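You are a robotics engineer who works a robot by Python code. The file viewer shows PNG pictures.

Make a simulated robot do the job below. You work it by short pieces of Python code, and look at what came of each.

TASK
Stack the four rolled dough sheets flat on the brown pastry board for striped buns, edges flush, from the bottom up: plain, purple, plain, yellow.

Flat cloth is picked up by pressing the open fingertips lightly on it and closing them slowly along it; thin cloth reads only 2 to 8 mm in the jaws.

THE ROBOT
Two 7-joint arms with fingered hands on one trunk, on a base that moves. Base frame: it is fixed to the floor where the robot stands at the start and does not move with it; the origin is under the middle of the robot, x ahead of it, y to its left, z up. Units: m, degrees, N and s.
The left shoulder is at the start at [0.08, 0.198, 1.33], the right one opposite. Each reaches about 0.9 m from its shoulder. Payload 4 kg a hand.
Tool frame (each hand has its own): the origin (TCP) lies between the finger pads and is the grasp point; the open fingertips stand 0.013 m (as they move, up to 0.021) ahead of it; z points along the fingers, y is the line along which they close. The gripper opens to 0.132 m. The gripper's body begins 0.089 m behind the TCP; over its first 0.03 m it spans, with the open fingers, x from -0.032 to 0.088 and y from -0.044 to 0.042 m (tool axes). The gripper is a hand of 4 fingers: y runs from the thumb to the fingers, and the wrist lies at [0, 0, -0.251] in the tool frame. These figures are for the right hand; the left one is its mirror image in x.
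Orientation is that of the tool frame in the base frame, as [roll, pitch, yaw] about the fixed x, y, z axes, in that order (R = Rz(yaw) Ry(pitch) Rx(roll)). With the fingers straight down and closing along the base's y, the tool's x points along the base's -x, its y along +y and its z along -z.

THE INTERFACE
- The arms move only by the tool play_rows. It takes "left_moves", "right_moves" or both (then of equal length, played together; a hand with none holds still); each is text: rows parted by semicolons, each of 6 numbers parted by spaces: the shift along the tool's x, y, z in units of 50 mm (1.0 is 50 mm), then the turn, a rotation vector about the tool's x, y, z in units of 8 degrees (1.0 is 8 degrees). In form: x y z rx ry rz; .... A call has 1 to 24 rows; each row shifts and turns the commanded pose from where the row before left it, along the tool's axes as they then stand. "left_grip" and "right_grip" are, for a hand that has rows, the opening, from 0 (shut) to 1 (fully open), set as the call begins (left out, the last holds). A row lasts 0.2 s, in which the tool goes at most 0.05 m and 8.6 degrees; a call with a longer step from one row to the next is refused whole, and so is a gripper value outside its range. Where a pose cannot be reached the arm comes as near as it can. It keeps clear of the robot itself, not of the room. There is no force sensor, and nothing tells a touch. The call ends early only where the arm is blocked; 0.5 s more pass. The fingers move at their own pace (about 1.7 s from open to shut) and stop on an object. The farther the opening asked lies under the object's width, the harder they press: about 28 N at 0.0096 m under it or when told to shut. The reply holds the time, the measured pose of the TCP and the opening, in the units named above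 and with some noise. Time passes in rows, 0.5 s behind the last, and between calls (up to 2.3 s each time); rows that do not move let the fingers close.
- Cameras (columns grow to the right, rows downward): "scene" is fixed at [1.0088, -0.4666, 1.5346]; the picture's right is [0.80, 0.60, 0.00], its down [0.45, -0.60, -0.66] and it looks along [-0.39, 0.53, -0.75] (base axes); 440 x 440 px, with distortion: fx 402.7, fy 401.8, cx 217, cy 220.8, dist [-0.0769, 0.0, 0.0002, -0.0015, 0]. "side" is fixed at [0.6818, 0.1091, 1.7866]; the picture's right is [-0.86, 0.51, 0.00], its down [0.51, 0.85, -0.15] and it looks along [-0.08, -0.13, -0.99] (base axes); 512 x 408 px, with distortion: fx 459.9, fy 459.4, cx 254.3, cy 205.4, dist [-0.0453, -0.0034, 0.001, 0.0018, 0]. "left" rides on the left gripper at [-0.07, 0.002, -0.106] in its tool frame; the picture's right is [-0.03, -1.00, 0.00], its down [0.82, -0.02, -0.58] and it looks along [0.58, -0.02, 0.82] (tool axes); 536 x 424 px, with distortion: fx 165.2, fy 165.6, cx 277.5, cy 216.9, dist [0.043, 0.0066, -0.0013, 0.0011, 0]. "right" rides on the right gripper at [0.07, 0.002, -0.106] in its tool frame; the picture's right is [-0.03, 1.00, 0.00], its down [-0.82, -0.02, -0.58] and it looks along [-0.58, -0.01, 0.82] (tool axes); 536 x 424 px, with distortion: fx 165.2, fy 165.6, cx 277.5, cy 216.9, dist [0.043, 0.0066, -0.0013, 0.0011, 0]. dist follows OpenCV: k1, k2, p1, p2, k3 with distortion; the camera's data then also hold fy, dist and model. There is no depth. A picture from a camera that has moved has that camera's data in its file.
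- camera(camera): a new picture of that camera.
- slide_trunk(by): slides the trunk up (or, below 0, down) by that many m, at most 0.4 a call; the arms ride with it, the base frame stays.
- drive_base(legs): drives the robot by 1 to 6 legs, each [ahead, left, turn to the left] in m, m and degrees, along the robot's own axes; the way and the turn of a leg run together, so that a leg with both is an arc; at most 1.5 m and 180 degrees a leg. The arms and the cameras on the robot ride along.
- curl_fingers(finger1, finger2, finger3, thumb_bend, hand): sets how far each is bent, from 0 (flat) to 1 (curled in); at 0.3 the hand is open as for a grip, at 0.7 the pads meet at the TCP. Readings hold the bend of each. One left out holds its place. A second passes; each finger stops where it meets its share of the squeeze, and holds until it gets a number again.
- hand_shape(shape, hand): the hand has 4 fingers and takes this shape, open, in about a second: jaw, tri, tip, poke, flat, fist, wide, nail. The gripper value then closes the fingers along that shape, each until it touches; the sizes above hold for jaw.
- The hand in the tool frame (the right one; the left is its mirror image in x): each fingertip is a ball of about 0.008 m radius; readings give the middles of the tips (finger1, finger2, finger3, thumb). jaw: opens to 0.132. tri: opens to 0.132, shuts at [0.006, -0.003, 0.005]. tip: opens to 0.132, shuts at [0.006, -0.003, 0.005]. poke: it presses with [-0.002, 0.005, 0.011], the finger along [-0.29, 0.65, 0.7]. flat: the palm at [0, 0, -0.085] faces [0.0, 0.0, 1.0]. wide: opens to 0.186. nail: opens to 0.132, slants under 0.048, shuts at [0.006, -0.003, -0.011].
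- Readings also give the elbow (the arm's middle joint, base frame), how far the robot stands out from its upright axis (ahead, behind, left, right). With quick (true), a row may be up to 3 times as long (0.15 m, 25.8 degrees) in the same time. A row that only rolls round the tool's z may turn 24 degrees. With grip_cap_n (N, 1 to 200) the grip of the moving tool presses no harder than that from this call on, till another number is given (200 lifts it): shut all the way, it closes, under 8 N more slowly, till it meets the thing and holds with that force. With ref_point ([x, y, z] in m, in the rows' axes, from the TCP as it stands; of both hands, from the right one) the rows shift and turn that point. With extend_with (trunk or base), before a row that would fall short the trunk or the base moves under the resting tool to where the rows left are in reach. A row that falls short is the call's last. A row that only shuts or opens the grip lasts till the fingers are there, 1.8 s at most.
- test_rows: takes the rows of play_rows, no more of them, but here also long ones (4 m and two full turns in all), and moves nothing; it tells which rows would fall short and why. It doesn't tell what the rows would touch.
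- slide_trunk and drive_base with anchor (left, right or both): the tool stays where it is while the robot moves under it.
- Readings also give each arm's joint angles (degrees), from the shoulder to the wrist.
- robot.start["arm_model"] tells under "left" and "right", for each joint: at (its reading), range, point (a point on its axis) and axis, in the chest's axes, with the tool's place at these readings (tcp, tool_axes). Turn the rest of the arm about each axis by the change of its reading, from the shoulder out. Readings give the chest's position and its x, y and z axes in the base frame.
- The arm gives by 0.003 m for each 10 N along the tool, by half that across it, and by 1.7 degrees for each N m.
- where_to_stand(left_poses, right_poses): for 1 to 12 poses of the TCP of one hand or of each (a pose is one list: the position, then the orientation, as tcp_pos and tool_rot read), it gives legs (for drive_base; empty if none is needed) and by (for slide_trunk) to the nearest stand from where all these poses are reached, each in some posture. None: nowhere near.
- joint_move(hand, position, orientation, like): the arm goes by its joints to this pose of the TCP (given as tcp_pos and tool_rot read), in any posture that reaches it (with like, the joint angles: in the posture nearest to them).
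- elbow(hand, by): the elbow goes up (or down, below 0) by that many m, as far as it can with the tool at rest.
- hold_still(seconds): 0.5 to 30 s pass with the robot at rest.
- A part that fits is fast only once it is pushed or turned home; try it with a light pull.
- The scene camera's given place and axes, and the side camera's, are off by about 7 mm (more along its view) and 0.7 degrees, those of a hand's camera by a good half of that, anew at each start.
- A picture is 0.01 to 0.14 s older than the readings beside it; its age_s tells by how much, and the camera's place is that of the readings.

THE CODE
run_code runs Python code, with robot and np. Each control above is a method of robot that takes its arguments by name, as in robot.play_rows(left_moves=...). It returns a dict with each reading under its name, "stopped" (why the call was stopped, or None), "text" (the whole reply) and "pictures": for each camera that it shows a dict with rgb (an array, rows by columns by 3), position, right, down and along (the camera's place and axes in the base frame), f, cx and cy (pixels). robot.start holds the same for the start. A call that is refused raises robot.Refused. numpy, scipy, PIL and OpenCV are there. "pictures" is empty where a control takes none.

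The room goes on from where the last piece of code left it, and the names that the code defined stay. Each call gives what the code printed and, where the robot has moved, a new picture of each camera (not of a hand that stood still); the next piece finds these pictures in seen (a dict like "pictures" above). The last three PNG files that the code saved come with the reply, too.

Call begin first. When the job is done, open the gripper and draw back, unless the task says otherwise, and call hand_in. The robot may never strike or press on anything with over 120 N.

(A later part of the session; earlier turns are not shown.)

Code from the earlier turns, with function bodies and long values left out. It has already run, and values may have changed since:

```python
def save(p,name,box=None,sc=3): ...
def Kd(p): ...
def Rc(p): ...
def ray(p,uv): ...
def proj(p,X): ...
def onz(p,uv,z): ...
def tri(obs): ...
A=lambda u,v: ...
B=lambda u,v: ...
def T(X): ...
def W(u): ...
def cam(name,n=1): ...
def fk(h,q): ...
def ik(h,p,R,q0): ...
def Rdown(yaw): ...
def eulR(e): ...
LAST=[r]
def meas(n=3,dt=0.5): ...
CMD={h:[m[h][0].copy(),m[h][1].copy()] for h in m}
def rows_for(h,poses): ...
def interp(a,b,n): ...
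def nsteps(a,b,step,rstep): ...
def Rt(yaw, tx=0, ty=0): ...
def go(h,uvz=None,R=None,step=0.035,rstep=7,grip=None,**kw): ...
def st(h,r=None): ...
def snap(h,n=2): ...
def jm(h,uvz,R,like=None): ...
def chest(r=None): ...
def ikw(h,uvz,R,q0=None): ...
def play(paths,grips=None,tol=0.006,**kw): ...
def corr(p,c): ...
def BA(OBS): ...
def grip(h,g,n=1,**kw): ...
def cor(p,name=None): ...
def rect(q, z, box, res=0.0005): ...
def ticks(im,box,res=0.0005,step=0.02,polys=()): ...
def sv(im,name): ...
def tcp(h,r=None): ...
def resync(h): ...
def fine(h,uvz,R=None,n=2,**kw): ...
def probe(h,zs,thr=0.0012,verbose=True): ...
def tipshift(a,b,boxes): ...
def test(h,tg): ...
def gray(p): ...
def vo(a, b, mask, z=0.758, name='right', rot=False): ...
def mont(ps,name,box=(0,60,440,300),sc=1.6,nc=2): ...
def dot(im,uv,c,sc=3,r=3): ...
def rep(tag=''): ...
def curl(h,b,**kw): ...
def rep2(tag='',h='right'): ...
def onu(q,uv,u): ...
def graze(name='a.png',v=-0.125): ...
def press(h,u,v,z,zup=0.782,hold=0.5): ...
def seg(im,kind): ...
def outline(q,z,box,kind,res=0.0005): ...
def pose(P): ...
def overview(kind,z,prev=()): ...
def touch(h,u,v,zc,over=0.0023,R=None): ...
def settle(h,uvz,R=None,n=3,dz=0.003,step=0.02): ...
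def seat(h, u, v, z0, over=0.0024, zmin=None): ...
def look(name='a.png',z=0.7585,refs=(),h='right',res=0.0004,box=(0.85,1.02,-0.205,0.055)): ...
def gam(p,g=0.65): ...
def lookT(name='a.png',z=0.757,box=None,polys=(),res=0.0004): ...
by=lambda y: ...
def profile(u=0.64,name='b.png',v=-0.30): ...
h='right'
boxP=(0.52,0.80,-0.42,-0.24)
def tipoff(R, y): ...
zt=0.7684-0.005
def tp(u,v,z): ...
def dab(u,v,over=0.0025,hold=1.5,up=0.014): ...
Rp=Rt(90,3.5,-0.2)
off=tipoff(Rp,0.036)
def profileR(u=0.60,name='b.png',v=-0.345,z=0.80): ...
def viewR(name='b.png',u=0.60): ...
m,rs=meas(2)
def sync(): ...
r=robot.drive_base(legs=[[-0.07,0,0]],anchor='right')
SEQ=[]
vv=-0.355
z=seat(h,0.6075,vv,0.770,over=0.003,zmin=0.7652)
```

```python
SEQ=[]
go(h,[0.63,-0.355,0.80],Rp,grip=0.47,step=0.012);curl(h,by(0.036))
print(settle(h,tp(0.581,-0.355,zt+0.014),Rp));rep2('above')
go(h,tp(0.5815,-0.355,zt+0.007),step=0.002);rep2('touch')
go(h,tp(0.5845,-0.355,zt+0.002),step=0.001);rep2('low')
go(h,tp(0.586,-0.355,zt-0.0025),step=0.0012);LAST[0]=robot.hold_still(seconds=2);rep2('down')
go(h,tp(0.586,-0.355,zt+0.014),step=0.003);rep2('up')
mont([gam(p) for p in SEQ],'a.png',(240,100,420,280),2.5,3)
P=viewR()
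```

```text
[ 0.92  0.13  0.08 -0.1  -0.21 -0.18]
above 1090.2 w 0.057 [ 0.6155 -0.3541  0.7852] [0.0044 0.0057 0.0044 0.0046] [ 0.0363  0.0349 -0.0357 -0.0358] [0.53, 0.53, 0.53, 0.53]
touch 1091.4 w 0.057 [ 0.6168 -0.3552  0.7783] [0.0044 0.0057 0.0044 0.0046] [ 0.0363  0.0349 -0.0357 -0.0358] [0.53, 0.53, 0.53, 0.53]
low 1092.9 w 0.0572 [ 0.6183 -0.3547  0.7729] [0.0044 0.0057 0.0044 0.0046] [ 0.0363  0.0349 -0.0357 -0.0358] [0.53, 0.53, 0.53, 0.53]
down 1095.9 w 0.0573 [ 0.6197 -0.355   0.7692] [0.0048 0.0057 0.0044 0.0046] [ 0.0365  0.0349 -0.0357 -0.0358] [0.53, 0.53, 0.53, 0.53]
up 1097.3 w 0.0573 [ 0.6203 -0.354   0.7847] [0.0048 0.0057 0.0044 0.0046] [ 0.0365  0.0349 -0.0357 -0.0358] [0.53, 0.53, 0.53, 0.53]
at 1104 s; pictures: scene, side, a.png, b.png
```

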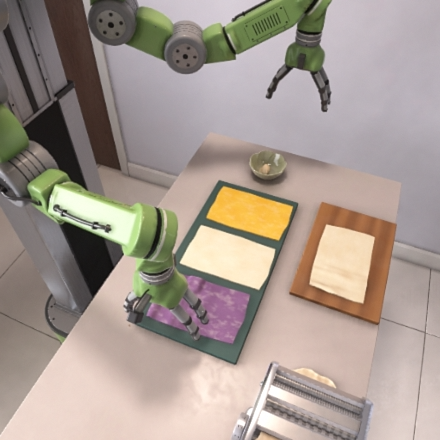

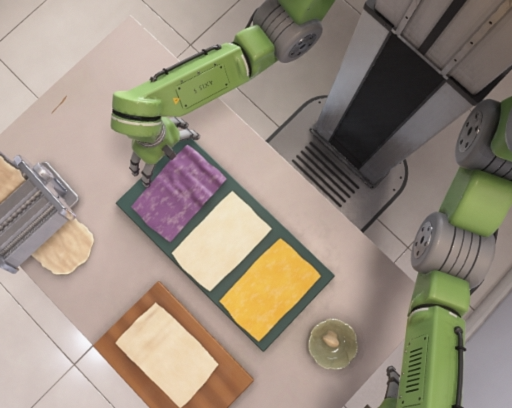

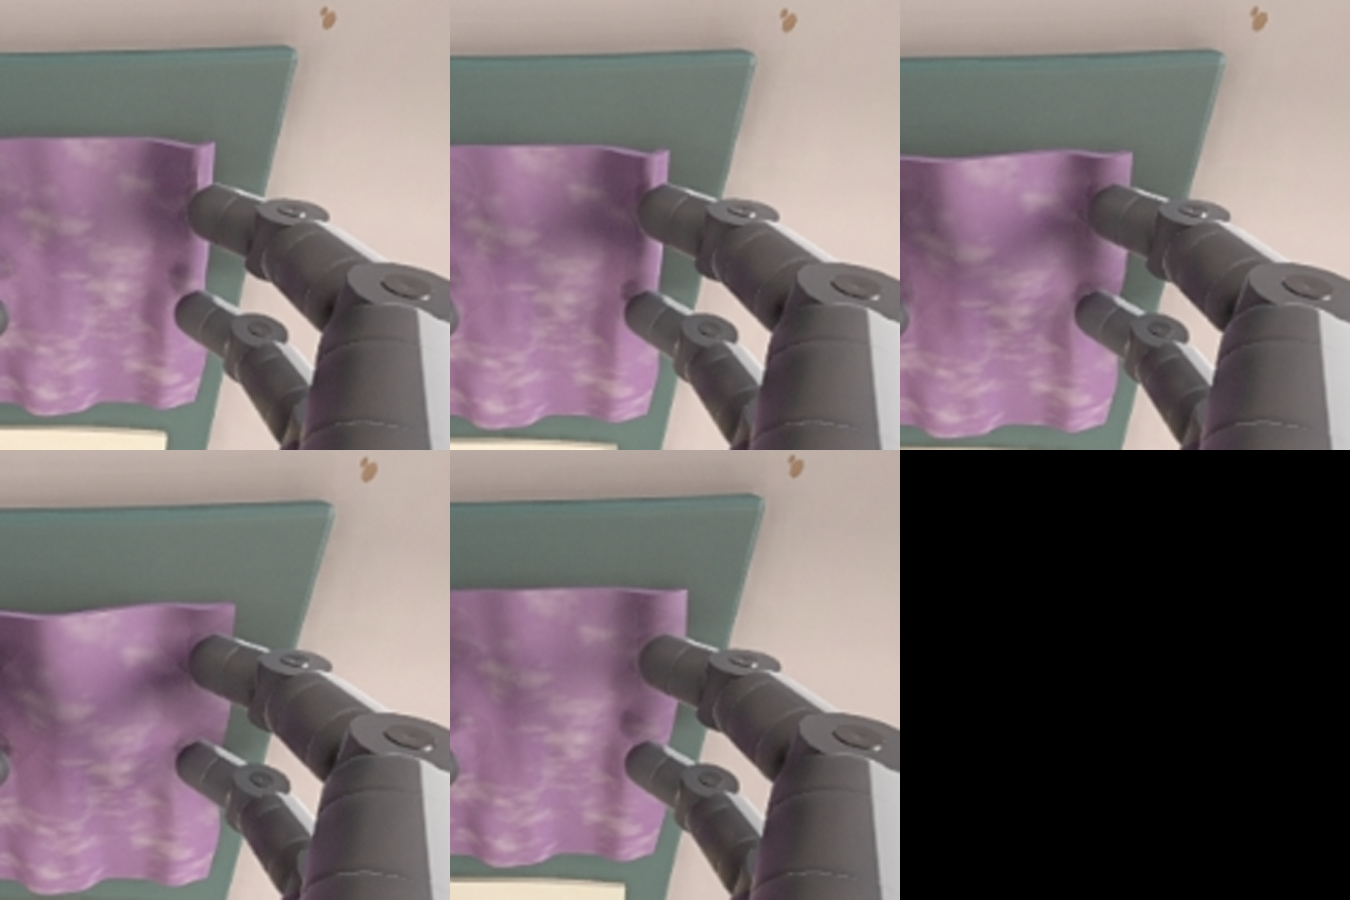

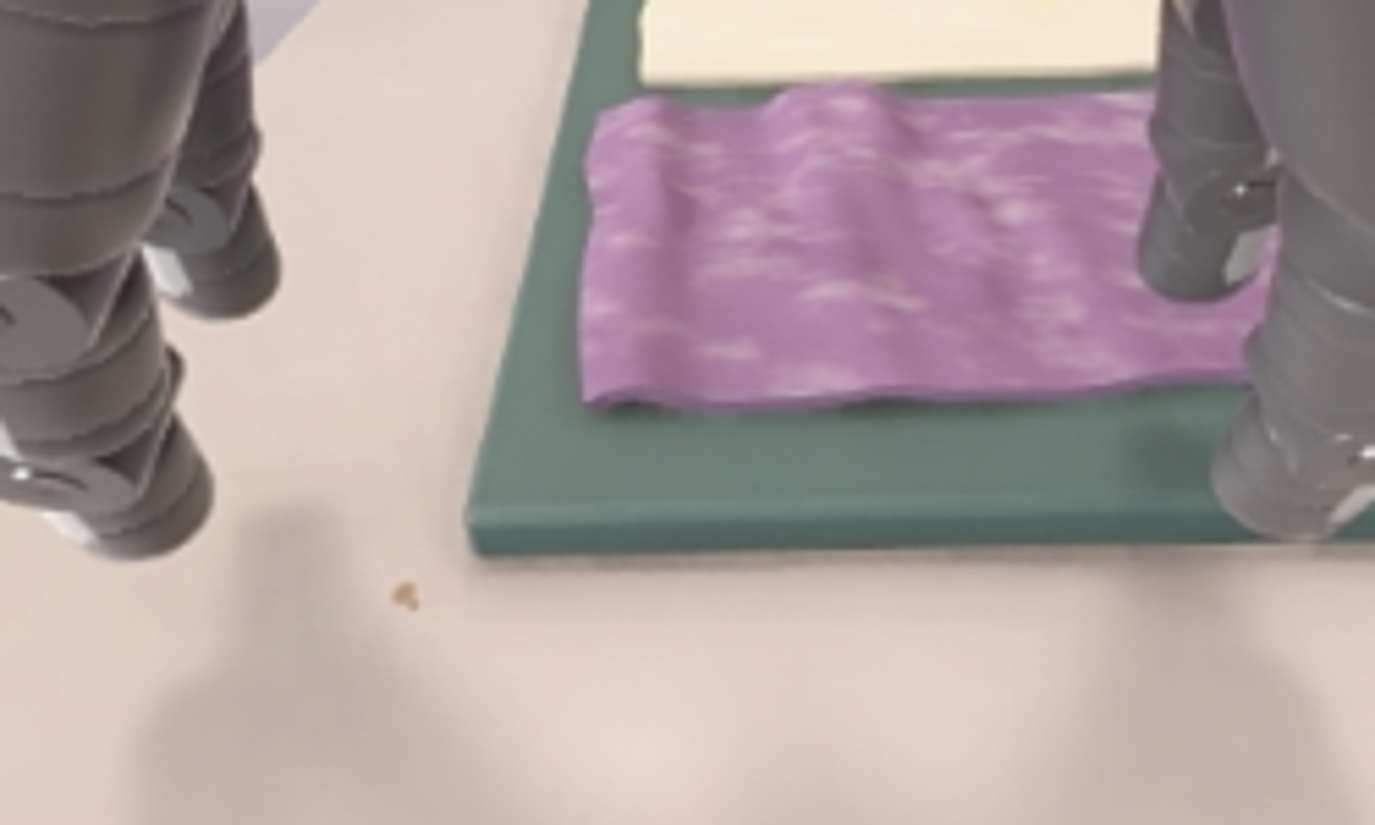

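```python
SEQ=[]
go(h,[0.63,-0.325,0.80],Rp,grip=0.47,step=0.012);curl(h,by(0.036))
print(settle(h,tp(0.585,-0.325,zt+0.014),Rp))
dab(0.585,-0.325);dab(0.584,-0.286)
def touchz(u,v,z0,zmin):
    # lowers the outer tips until the arm gives; returns the tip-centre height at contact
    go(h,tp(u,v,z0+0.004),step=0.003);z=z0;ms=[]
    while z>zmin:
        go(h,tp(u,v,z),step=0.002);m,rs=meas(2);zz=T(m[h][0])[2]+off[2];ms.append(zz);print('  %.4f %.4f'%(z,zz))
        if zz-z>0.002: break
        z-=0.001
    go(h,tp(u,v,zt+0.014),step=0.004);return zz
go(h,tp(0.5655,-0.25,zt+0.014),step=0.012)
print('tray',touchz(0.5655,-0.22,0.7625,0.756))
go(h,tp(0.535,-0.25,zt+0.014),step=0.012)
Rp0=Rp;Rp=Rt(90,14,-0.2);off=tipoff(Rp,0.036)
print(settle(h,tp(0.535,-0.25,zt+0.006),Rp))
print('table',touchz(0.535,-0.25,0.7565,0.748))
Rp=Rp0;off=tipoff(Rp,0.036)
go(h,[0.65,-0.275,0.84],Rt(90),grip=1.0,step=0.02)
p,sd,sc=lookT('a.png')
O=outline(cor(p),0.757,boxP,'purple');ps=pose(O);print(ps)
```

```text
[-0.96 -0.09  0.18 -0.17 -0.26  0.12]
dab 1113.2 w 0.0577 [ 0.6217 -0.3248  0.7708] [0.0052 0.0051 0.0047 0.0049] [ 0.0357  0.0357 -0.0351 -0.037 ] [0.53, 0.53, 0.53, 0.52]
dab 1119.7 w 0.0574 [ 0.6193 -0.2849  0.7697] [0.0052 0.0051 0.0047 0.0049] [ 0.0357  0.0357 -0.0351 -0.037 ] [0.53, 0.53, 0.53, 0.52]
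  0.7625 0.7627
  0.7615 0.7615
  0.7605 0.7614
  0.7595 0.7616
tray 0.761611613491661
[-0.67 -0.82  0.94  0.17  0.21  0.04]
  0.7565 0.7567
  0.7555 0.7548
  0.7545 0.7544
  0.7535 0.7532
  0.7525 0.7527
  0.7515 0.7507
  0.7505 0.7499
  0.7495 0.7496
  0.7485 0.7487
table 0.7487393810437866
{'c': array([ 0.6691, -0.3211]), 'ang': np.float64(3.6188299281571505), 'area': 24750.25, 'corners': array([[ 0.7625, -0.2545],
       [ 0.7685, -0.375 ],
       [ 0.576 , -0.387 ],
       [ 0.57  , -0.2655]])}
at 1156 s; pictures: scene, right, side, a.png
```

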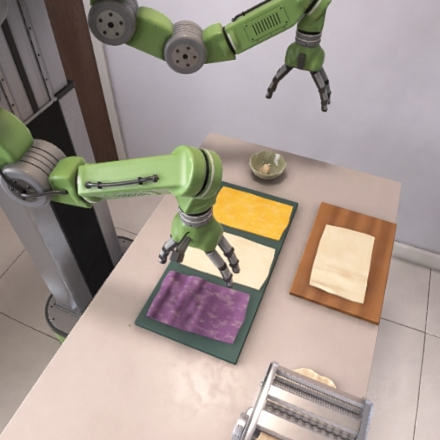

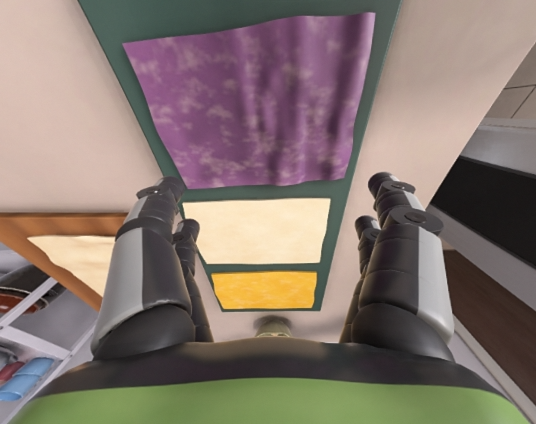

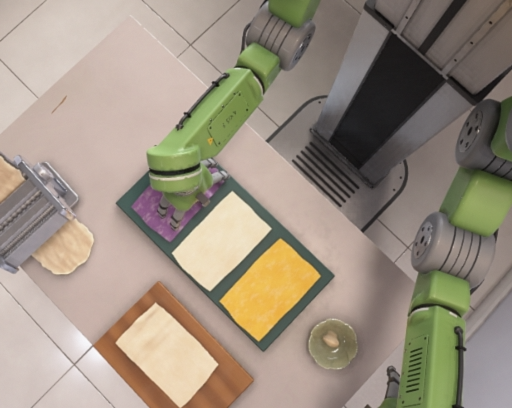

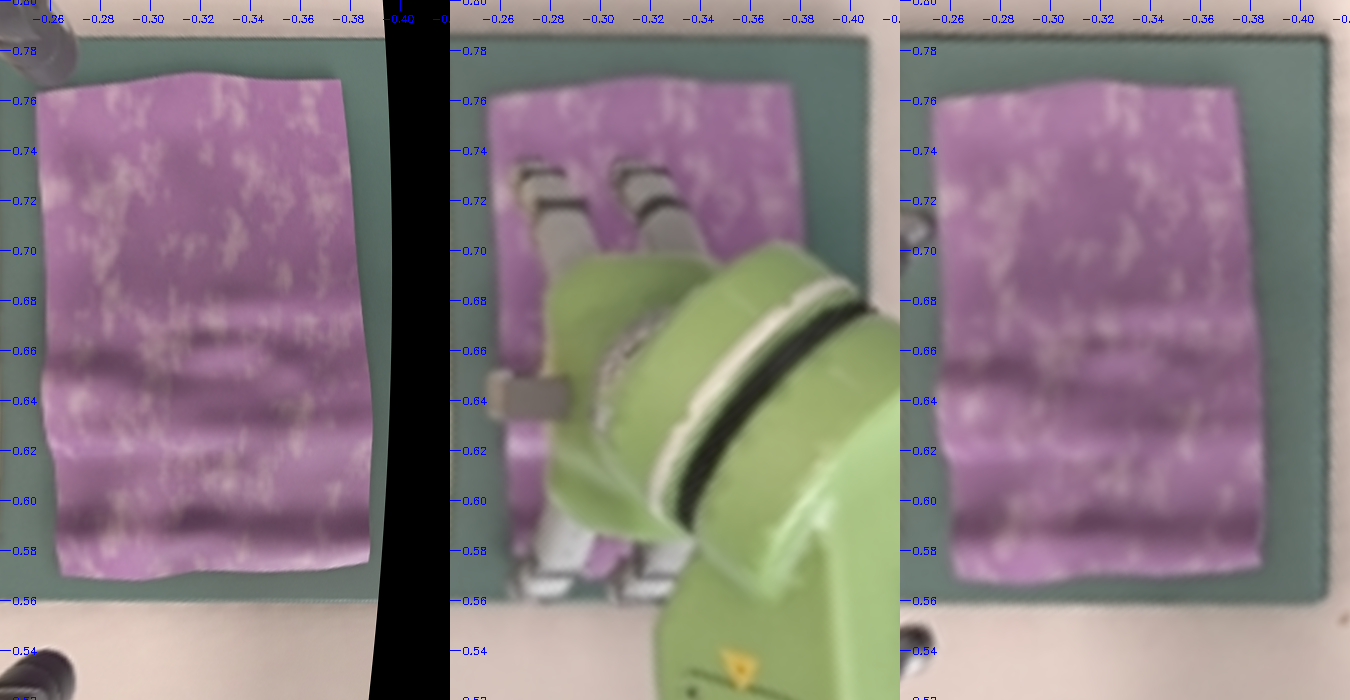

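```python
Rp=Rt(90,20,-0.2);off=tipoff(Rp,0.036)
go(h,[0.62,-0.26,0.82],Rt(90),grip=0.47,step=0.012);curl(h,by(0.036))
go(h,tp(0.535,-0.25,zt+0.014),Rp,step=0.012,rstep=3)
print(settle(h,tp(0.535,-0.25,zt-0.004),Rp))
ztab=touchz(0.535,-0.25,0.749,0.738);print('table',ztab)
p=snap(h,3);save(gam(p),'a.png',(150,100,420,300),4)
Rp=Rp0;off=tipoff(Rp,0.036)
go(h,[0.63,-0.29,0.81],Rt(90),step=0.012,rstep=3)
```

```text
[ 0.09  0.06 -1.58  0.1  -0.18  0.1 ]
  0.7490 0.7487
  0.7480 0.7489
  0.7470 0.7490
table 0.7490388667931597
at 1173 s; pictures: scene, right, side, a.png
```

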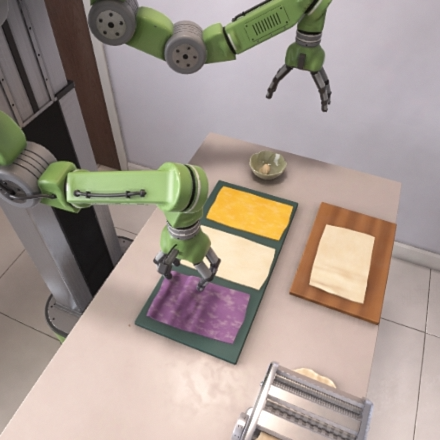

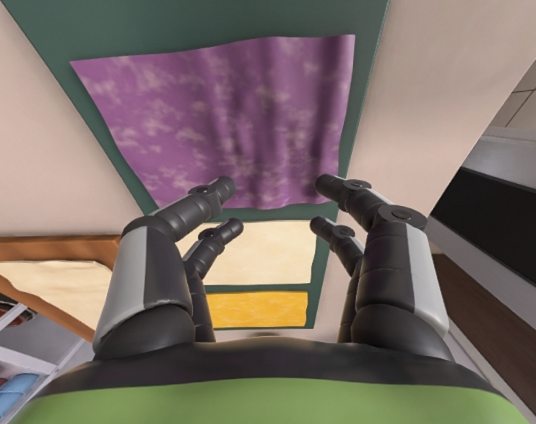

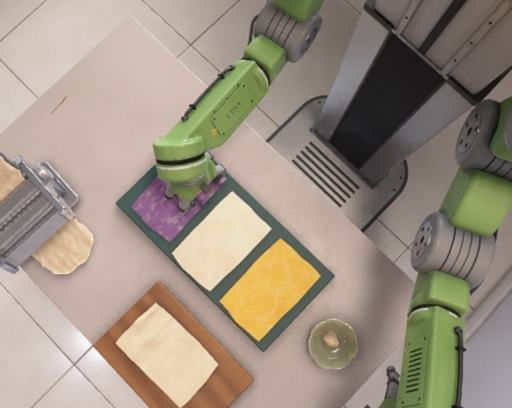

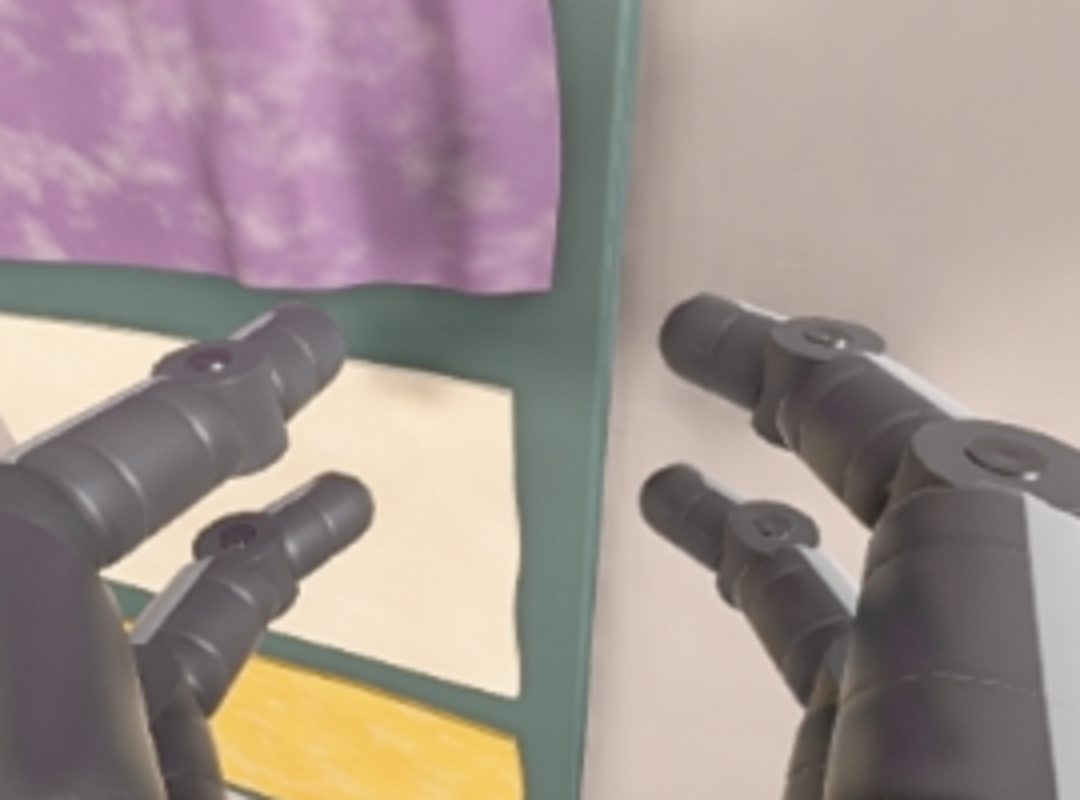

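```python
SEQ=[]
def slide(c0,yaw0,dc,dyaw,z0=0.769,zmin=0.7652,y=0.045,over=0.003,zup=0.781):
    R0=Rt(yaw0,0,-0.2)
    go(h,[c0[0],c0[1],zup+0.018],R0,grip=0.6,step=0.015,rstep=4);curl(h,by(y))
    settle(h,[c0[0],c0[1],zup])
    z=seat(h,c0[0],c0[1],z0,over=over,zmin=zmin)
    c1=np.array(c0)+dc
    go(h,[c1[0],c1[1],z],Rt(yaw0+dyaw,0,-0.2),step=0.0015,rstep=0.6);rep2('slid')
    n=np.linalg.norm(dc);back=-np.array(dc)/max(n,1e-6)*min(n,0.002)
    go(h,[c1[0]+back[0],c1[1]+back[1],zup],step=0.003)
slide([0.675,-0.321],93.0,[-0.0195,-0.001],-4.0)
go(h,[0.63,-0.275,0.84],Rt(90),grip=1.0,step=0.02)
p,sd,sc=lookT('a.png')
O=outline(cor(p),0.7555,boxP,'purple');ps=pose(O);print(ps)
for v in (-0.305,-0.323,-0.341): print(v,O[(abs(O[:,1]-v)<0.002)&(O[:,0]<0.6),0].mean())
```

```text
cmd 0.7690 meas 0.7693
  cmd 0.7680 meas 0.7689
  cmd 0.7670 meas 0.7687
  cmd 0.7660 meas 0.7685
  cmd 0.7650 meas 0.7683
slid 1186.8 w 0.0748 [ 0.6561 -0.3217  0.768 ] [0.0053 0.0052 0.0051 0.0042] [ 0.0432  0.043  -0.0473 -0.0453] [0.48, 0.49, 0.46, 0.47]
{'c': array([ 0.6543, -0.3218]), 'ang': np.float64(0.45680744945167245), 'area': 25216.625, 'corners': array([[ 0.7465, -0.2585],
       [ 0.752 , -0.381 ],
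       [ 0.5575, -0.384 ],
       [ 0.556 , -0.2615]])}
-0.305 0.5547857142857143
-0.323 0.5555000000000002
-0.341 0.5545
at 1191 s; pictures: scene, right, side, a.png
```

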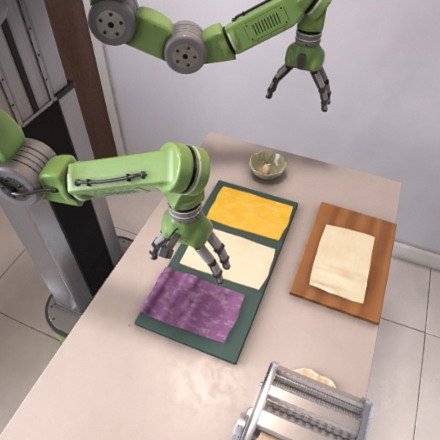

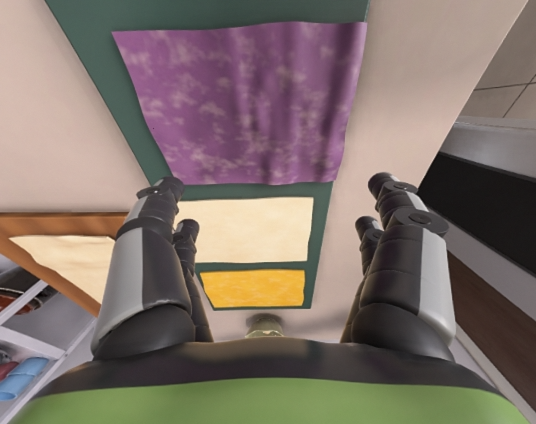

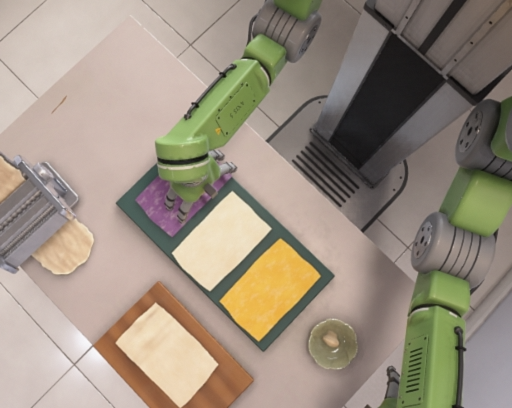

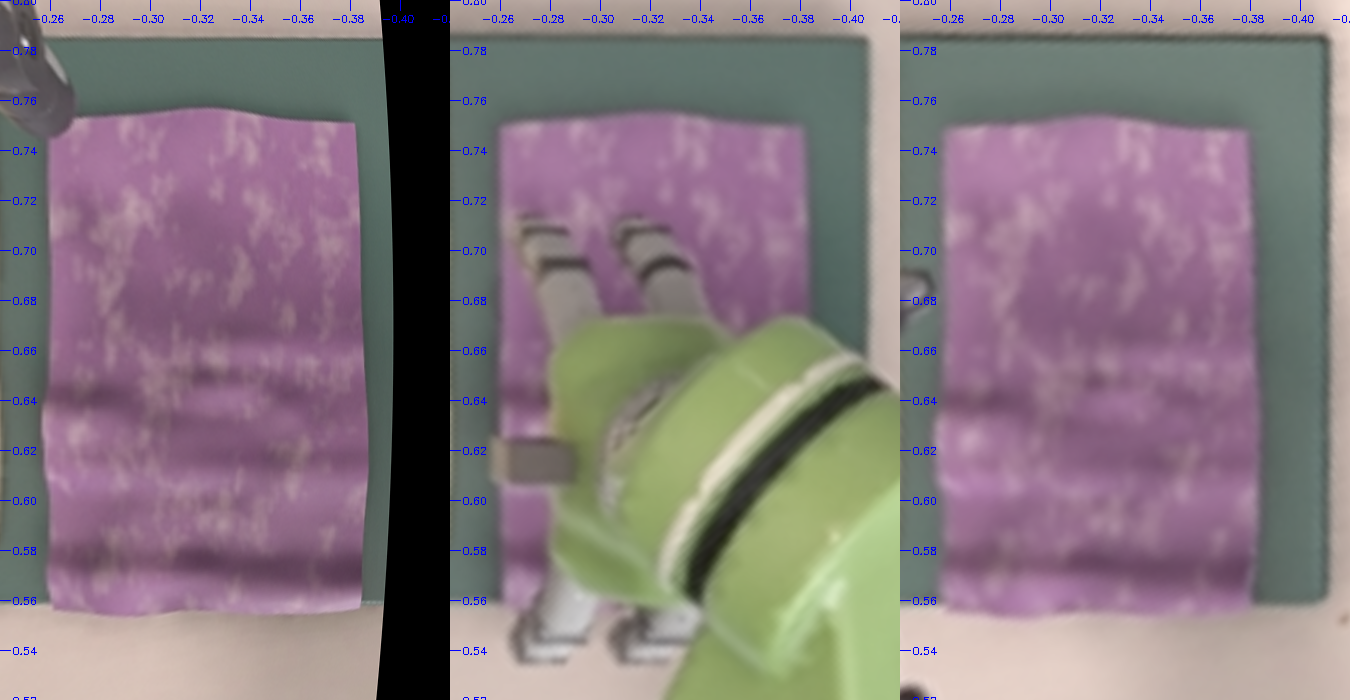

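```python
SEQ=[]
YI=-0.009
def poseI(uI,v,zI,th,yaw=90,ty=-0.2):
    R=Rt(yaw,th,ty);return np.array([uI,v,zI])-tipoff(R,YI),R
def tips():
    r=LAST[0];R=eulR(r[h+'_tool_rot']);return np.array([T(np.array(r[h+'_tcp_pos'])+R@np.array(f)) for f in r[h+'_fingertips']])
def outer(D): LAST[0]=robot.curl_fingers(hand=h,finger1=by(D+YI),finger2=by(D+YI))
def rep3(tag=''):
    r=LAST[0];SEQ.append(cam(h));t=tips();print(tag,r['t'],'w',r[h+'_grip_width'],'u',t[:,0].round(4),'z',t[:,2].round(4),r[h+'_bend'])
uI=0.584;vP=-0.3228;th=19.0
p_,R_=poseI(uI,vP,0.795,th,90.3)
go(h,p_,R_,grip=0.3,step=0.012,rstep=3)
curl(h,by(YI),finger1=by(0.0325),finger2=by(0.0325))
print(settle(h,*poseI(uI,vP,0.772,th,90.3)));rep3('above')
go(h,*poseI(uI,vP,0.765,th,90.3),step=0.002);rep3('near')
go(h,*poseI(uI,vP,0.762,th,90.3),step=0.001);LAST[0]=robot.hold_still(seconds=0.5);rep3('down')
mont([gam(p) for p in SEQ],'a.png',(220,110,390,280),2.7,3)
```

```text
[-0.52 -0.07  0.   -0.   -0.1   0.03]
above 1196.5 w 0.0266 u [0.5459 0.5461 0.585  0.5849] z [0.758  0.7576 0.7725 0.7721] [0.55, 0.55, 0.69, 0.69]
near 1197.6 w 0.0266 u [0.546  0.5461 0.585  0.5849] z [0.7508 0.7505 0.7655 0.7649] [0.55, 0.55, 0.69, 0.69]
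down 1198.8 w 0.0266 u [0.5463 0.5464 0.5853 0.5852] z [0.7483 0.748  0.763  0.7624] [0.55, 0.55, 0.69, 0.69]
at 1199 s; pictures: scene, right, side, a.png
```

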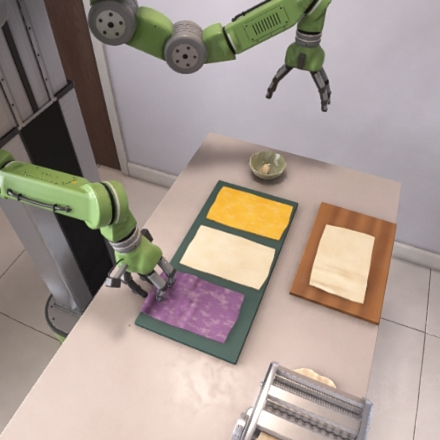

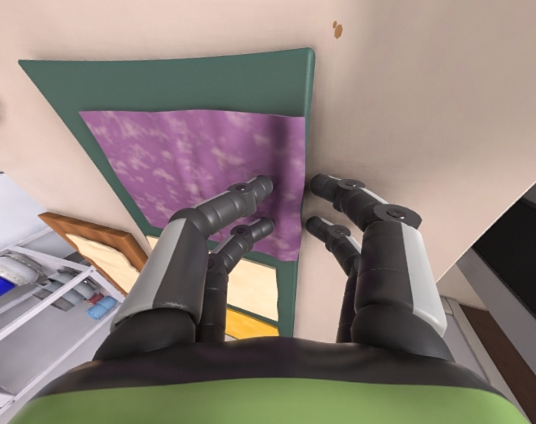

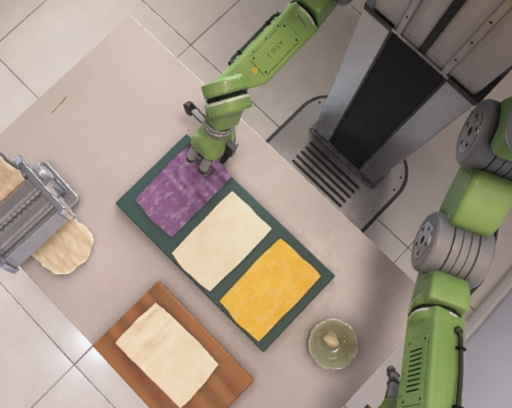

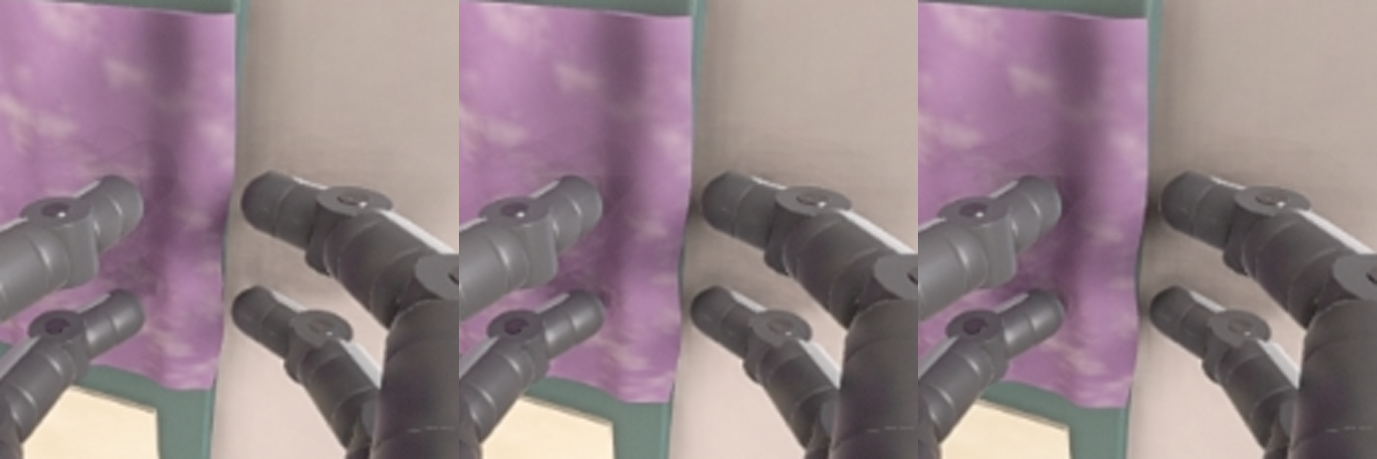

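```python
SEQ=[]
go(h,*poseI(uI,vP,0.7607,18.0,90.3),step=0.001,rstep=0.5);rep3('load')
uI=0.5795
go(h,*poseI(uI,vP,0.7607,18.0,90.3),step=0.001);rep3('out')
outer(0.038);go(h,*poseI(uI+0.0005,vP,0.7612,20.5,90.3),step=0.001,rstep=1);rep3('close')
mont([gam(p) for p in SEQ],'a.png',(250,140,360,250),4.1,3)
```

```text
load 1199.4 w 0.0267 u [0.546  0.5461 0.5853 0.5852] z [0.7485 0.7482 0.7625 0.7619] [0.55, 0.55, 0.69, 0.69]
out 1200.7 w 0.0275 u [0.5419 0.542  0.5833 0.5819] z [0.7499 0.7496 0.7638 0.7632] [0.55, 0.55, 0.68, 0.69]
close 1202.7 w 0.0247 u [0.5436 0.5425 0.5808 0.58  ] z [0.7495 0.7471 0.7622 0.7619] [0.57, 0.57, 0.68, 0.69]
at 1203 s; pictures: scene, right, side, a.png
```

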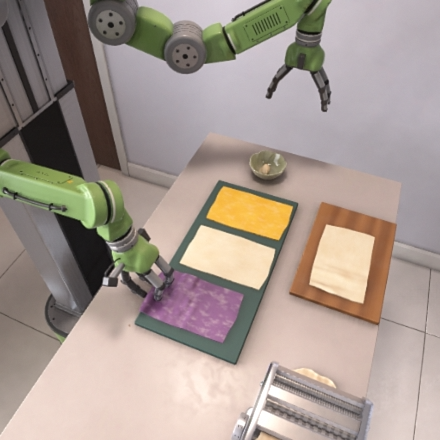

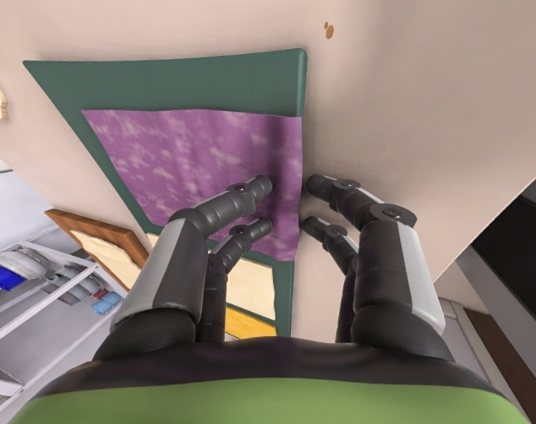

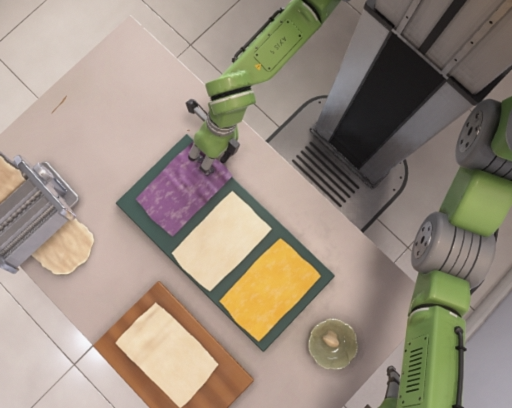

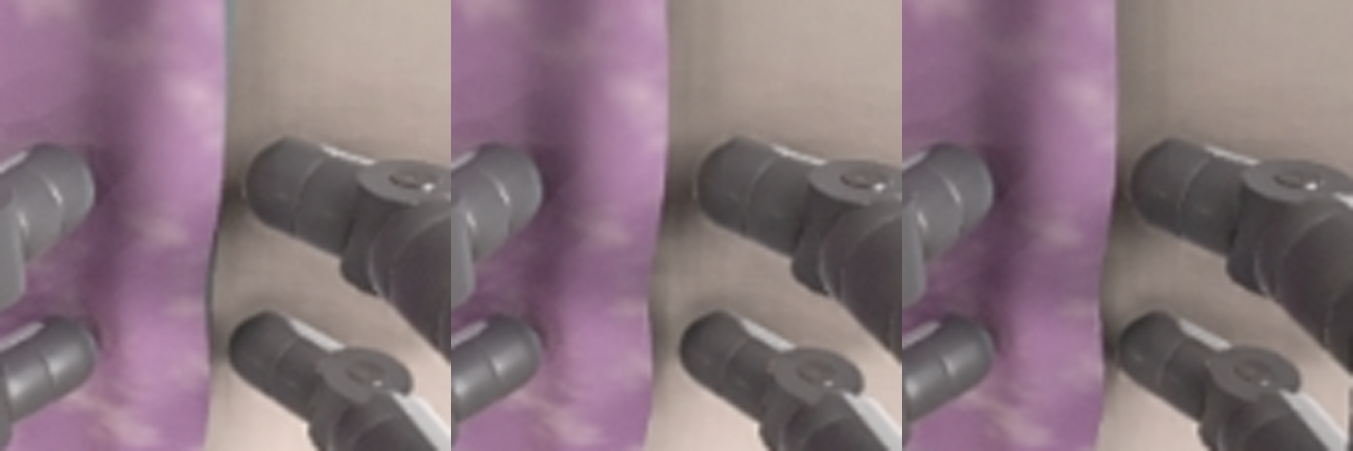

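```python
SEQ=[]
outer(0.035);go(h,*poseI(uI+0.0008,vP,0.7612,22.3,90.3),step=0.001,rstep=1);rep3('close')
outer(0.033);rep3('close')
mont([gam(p) for p in SEQ],'a.png',(250,140,360,250),6,2)
```

```text
close 1204.2 w 0.0216 u [0.5467 0.5467 0.5811 0.5792] z [0.7487 0.748  0.7635 0.7614] [0.59, 0.59, 0.68, 0.69]
close 1205.0 w 0.0194 u [0.5478 0.5476 0.5811 0.5792] z [0.7483 0.7486 0.7635 0.7614] [0.6, 0.6, 0.68, 0.69]
at 1205 s; pictures: scene, right, side, a.png
```

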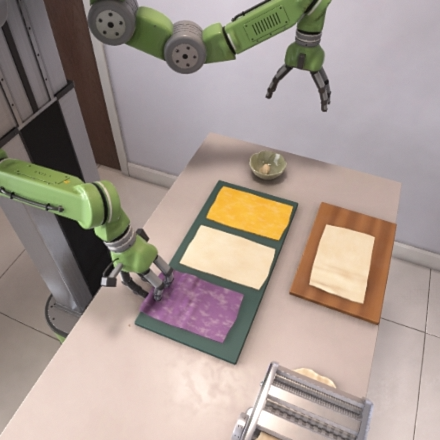

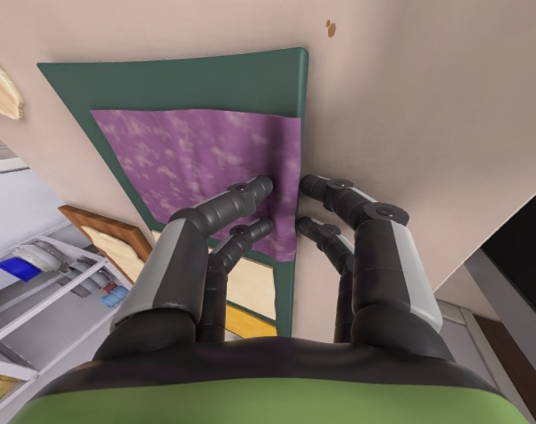

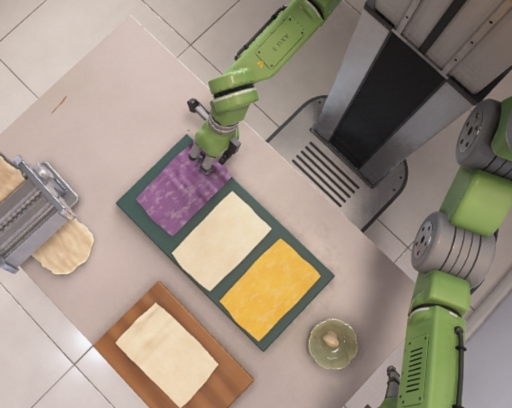

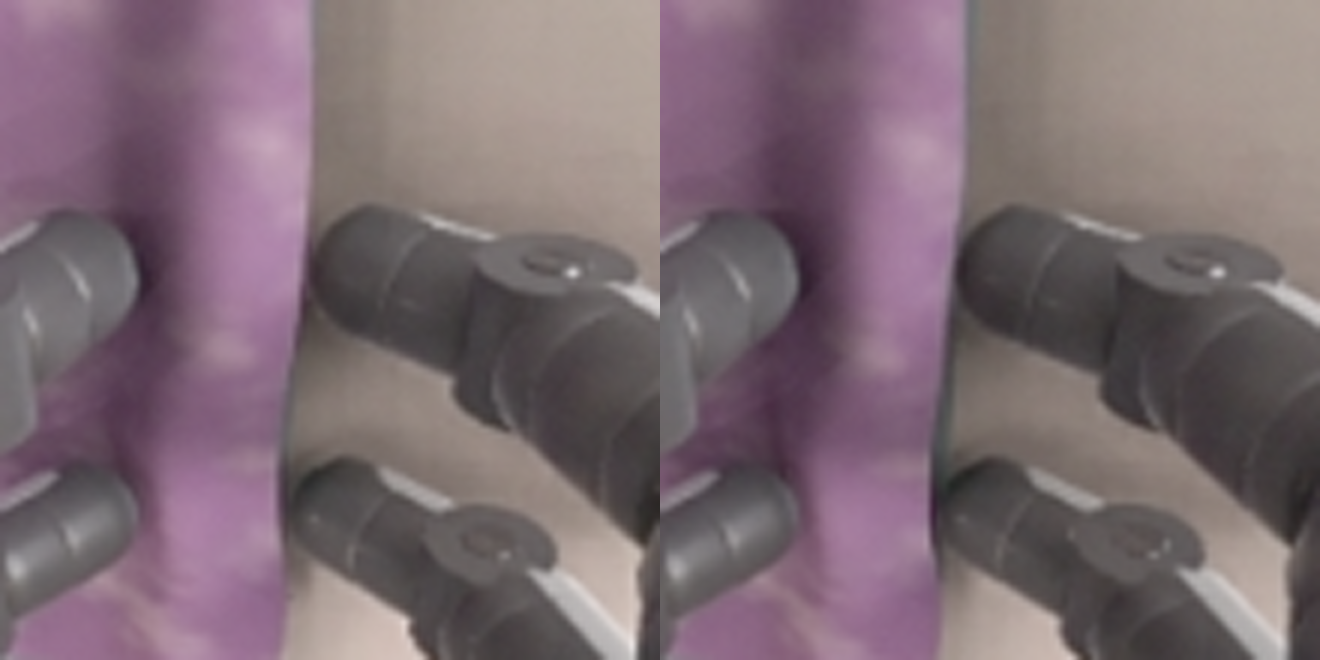

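```python
SEQ=[]
uI=0.5803
for th in (16,9,2):
    go(h,*poseI(uI,vP,0.7612,th,90.3),step=0.001,rstep=1.5);rep3('th%d'%th)
mont([gam(p) for p in SEQ],'a.png',(240,100,360,270),3.7,3)
```

```text
th16 1206.3 w 0.0193 u [0.5482 0.5487 0.5817 0.5809] z [0.7522 0.7522 0.7621 0.7618] [0.6, 0.6, 0.68, 0.69]
th9 1207.7 w 0.0194 u [0.5461 0.5464 0.5824 0.5796] z [0.7564 0.7563 0.7618 0.762 ] [0.6, 0.6, 0.68, 0.69]
th2 1209.0 w 0.0198 u [0.5473 0.5478 0.5842 0.5813] z [0.7623 0.7619 0.7632 0.764 ] [0.6, 0.6, 0.68, 0.69]
at 1209 s; pictures: scene, right, side, a.png
```

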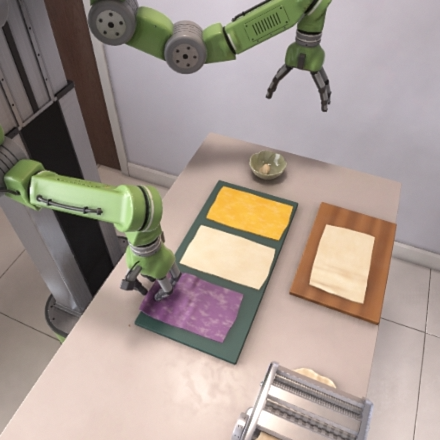

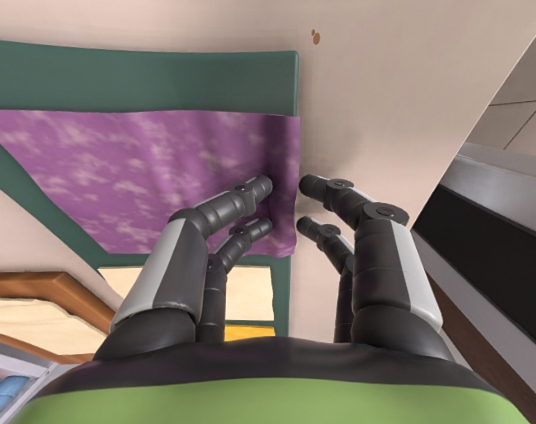

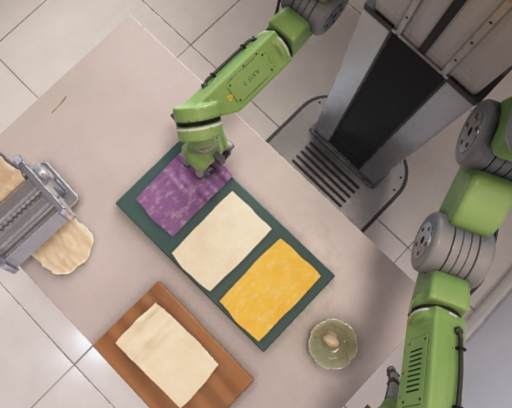

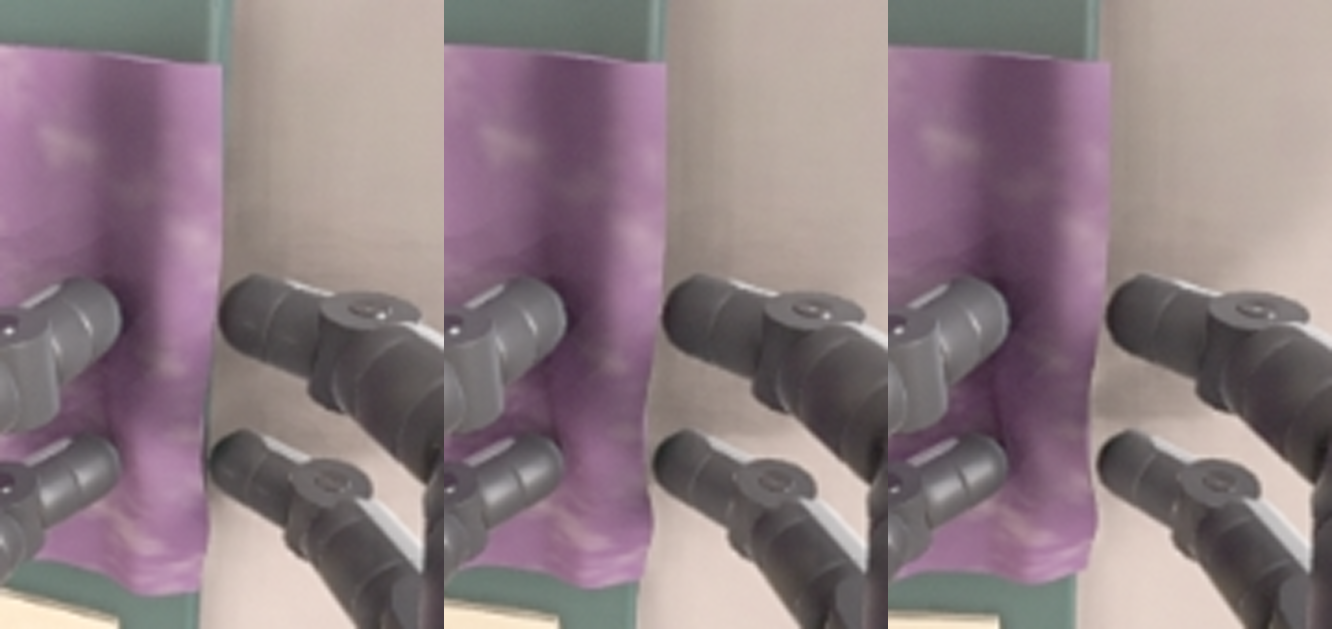

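```python
SEQ=[]
for th,D in ((-5,0.032),(-12,0.031),(-19,0.030)):
    outer(D);go(h,*poseI(uI,vP,0.7612,th,90.3),step=0.001,rstep=1.5);rep3('th%d'%th)
mont([gam(p) for p in SEQ],'a.png',(240,100,360,270),3.7,3)
sc=cam('scene',4);save(gam(sc),'b.png',(125,260,215,350),8)
```

```text
th-5 1211.2 w 0.0197 u [0.5468 0.5473 0.5823 0.5807] z [0.7659 0.7654 0.7637 0.7632] [0.6, 0.6, 0.68, 0.69]
th-12 1213.5 w 0.0177 u [0.5486 0.548  0.5811 0.5796] z [0.7694 0.7687 0.7637 0.7626] [0.61, 0.61, 0.69, 0.69]
th-19 1215.9 w 0.0156 u [0.551  0.5508 0.5804 0.5793] z [0.7726 0.7714 0.7622 0.7619] [0.62, 0.62, 0.69, 0.69]
at 1216 s; pictures: scene, right, side, a.png, b.png
```

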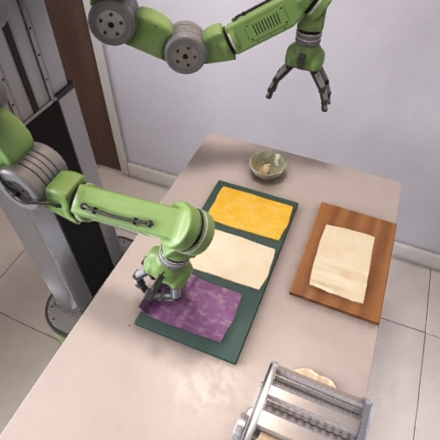

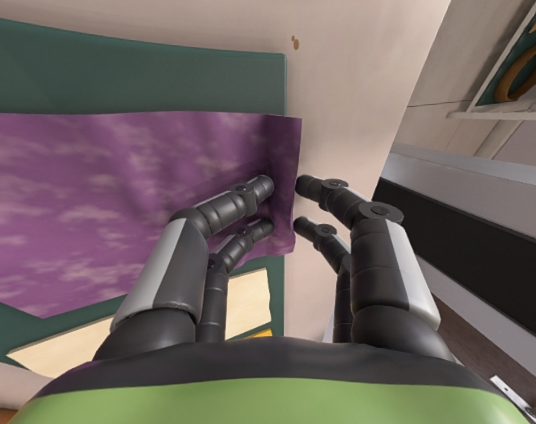

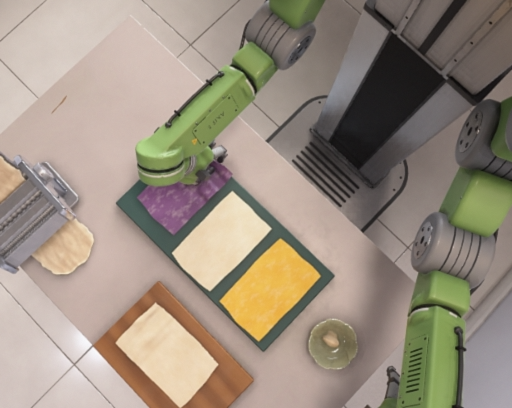

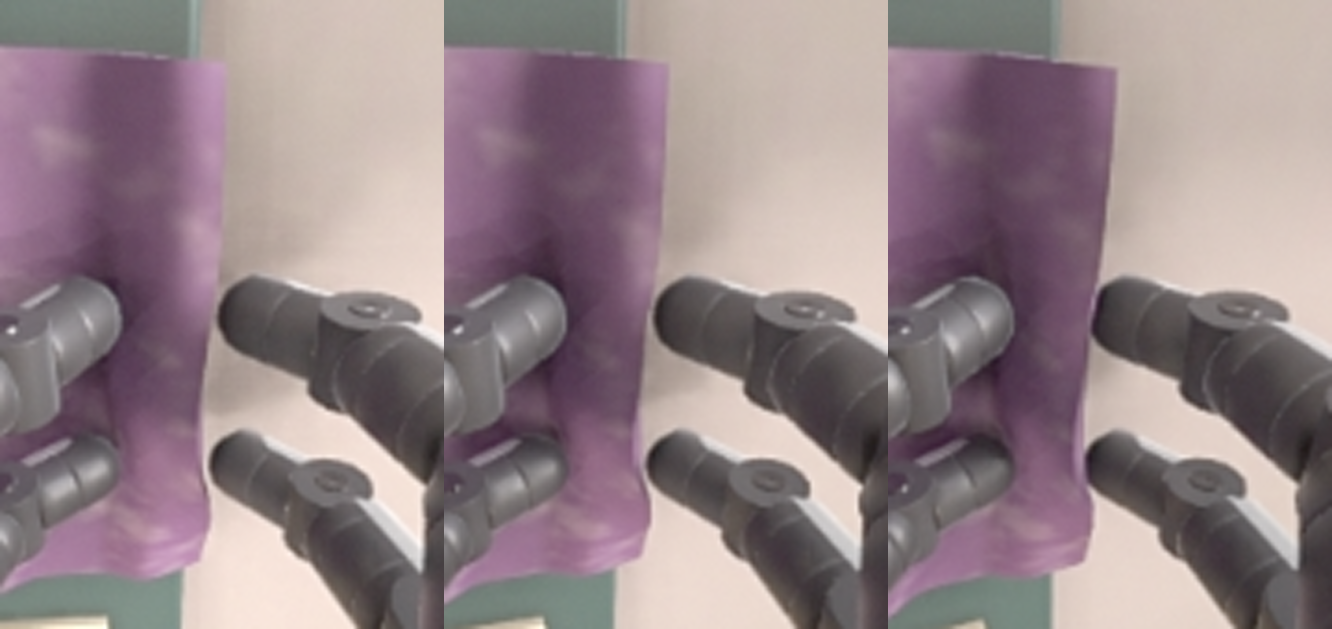

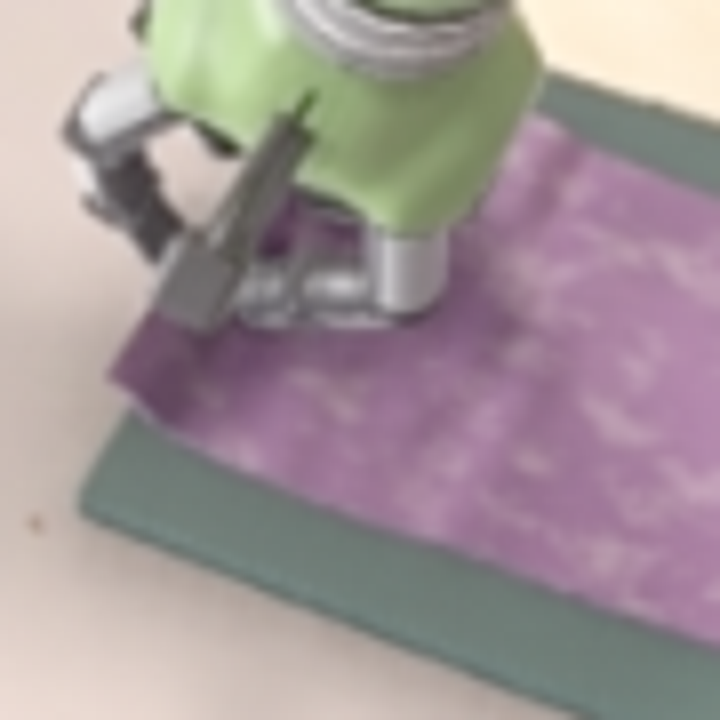

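```python
SEQ=[]
for th,D in ((-19,0.0275),(-19,0.025),(-12,0.023)):
    outer(D);go(h,*poseI(uI,vP,0.7612,th,90.3),step=0.001,rstep=1.5);rep3('th%d'%th)
mont([gam(p) for p in SEQ],'a.png',(240,100,360,270),3.7,3)
sc=cam('scene',4);save(gam(sc),'b.png',(125,260,215,350),8)
```

```text
th-19 1217.0 w 0.014 u [0.5525 0.5508 0.5802 0.5791] z [0.7711 0.7705 0.7622 0.7619] [0.63, 0.63, 0.69, 0.69]
th-19 1218.2 w 0.0111 u [0.5547 0.5532 0.5802 0.5789] z [0.7711 0.7688 0.7622 0.7619] [0.65, 0.64, 0.69, 0.69]
th-12 1220.5 w 0.0082 u [0.5566 0.5568 0.581  0.5799] z [0.7682 0.766  0.7628 0.7625] [0.66, 0.65, 0.69, 0.69]
at 1221 s; pictures: scene, right, side, a.png, b.png
```

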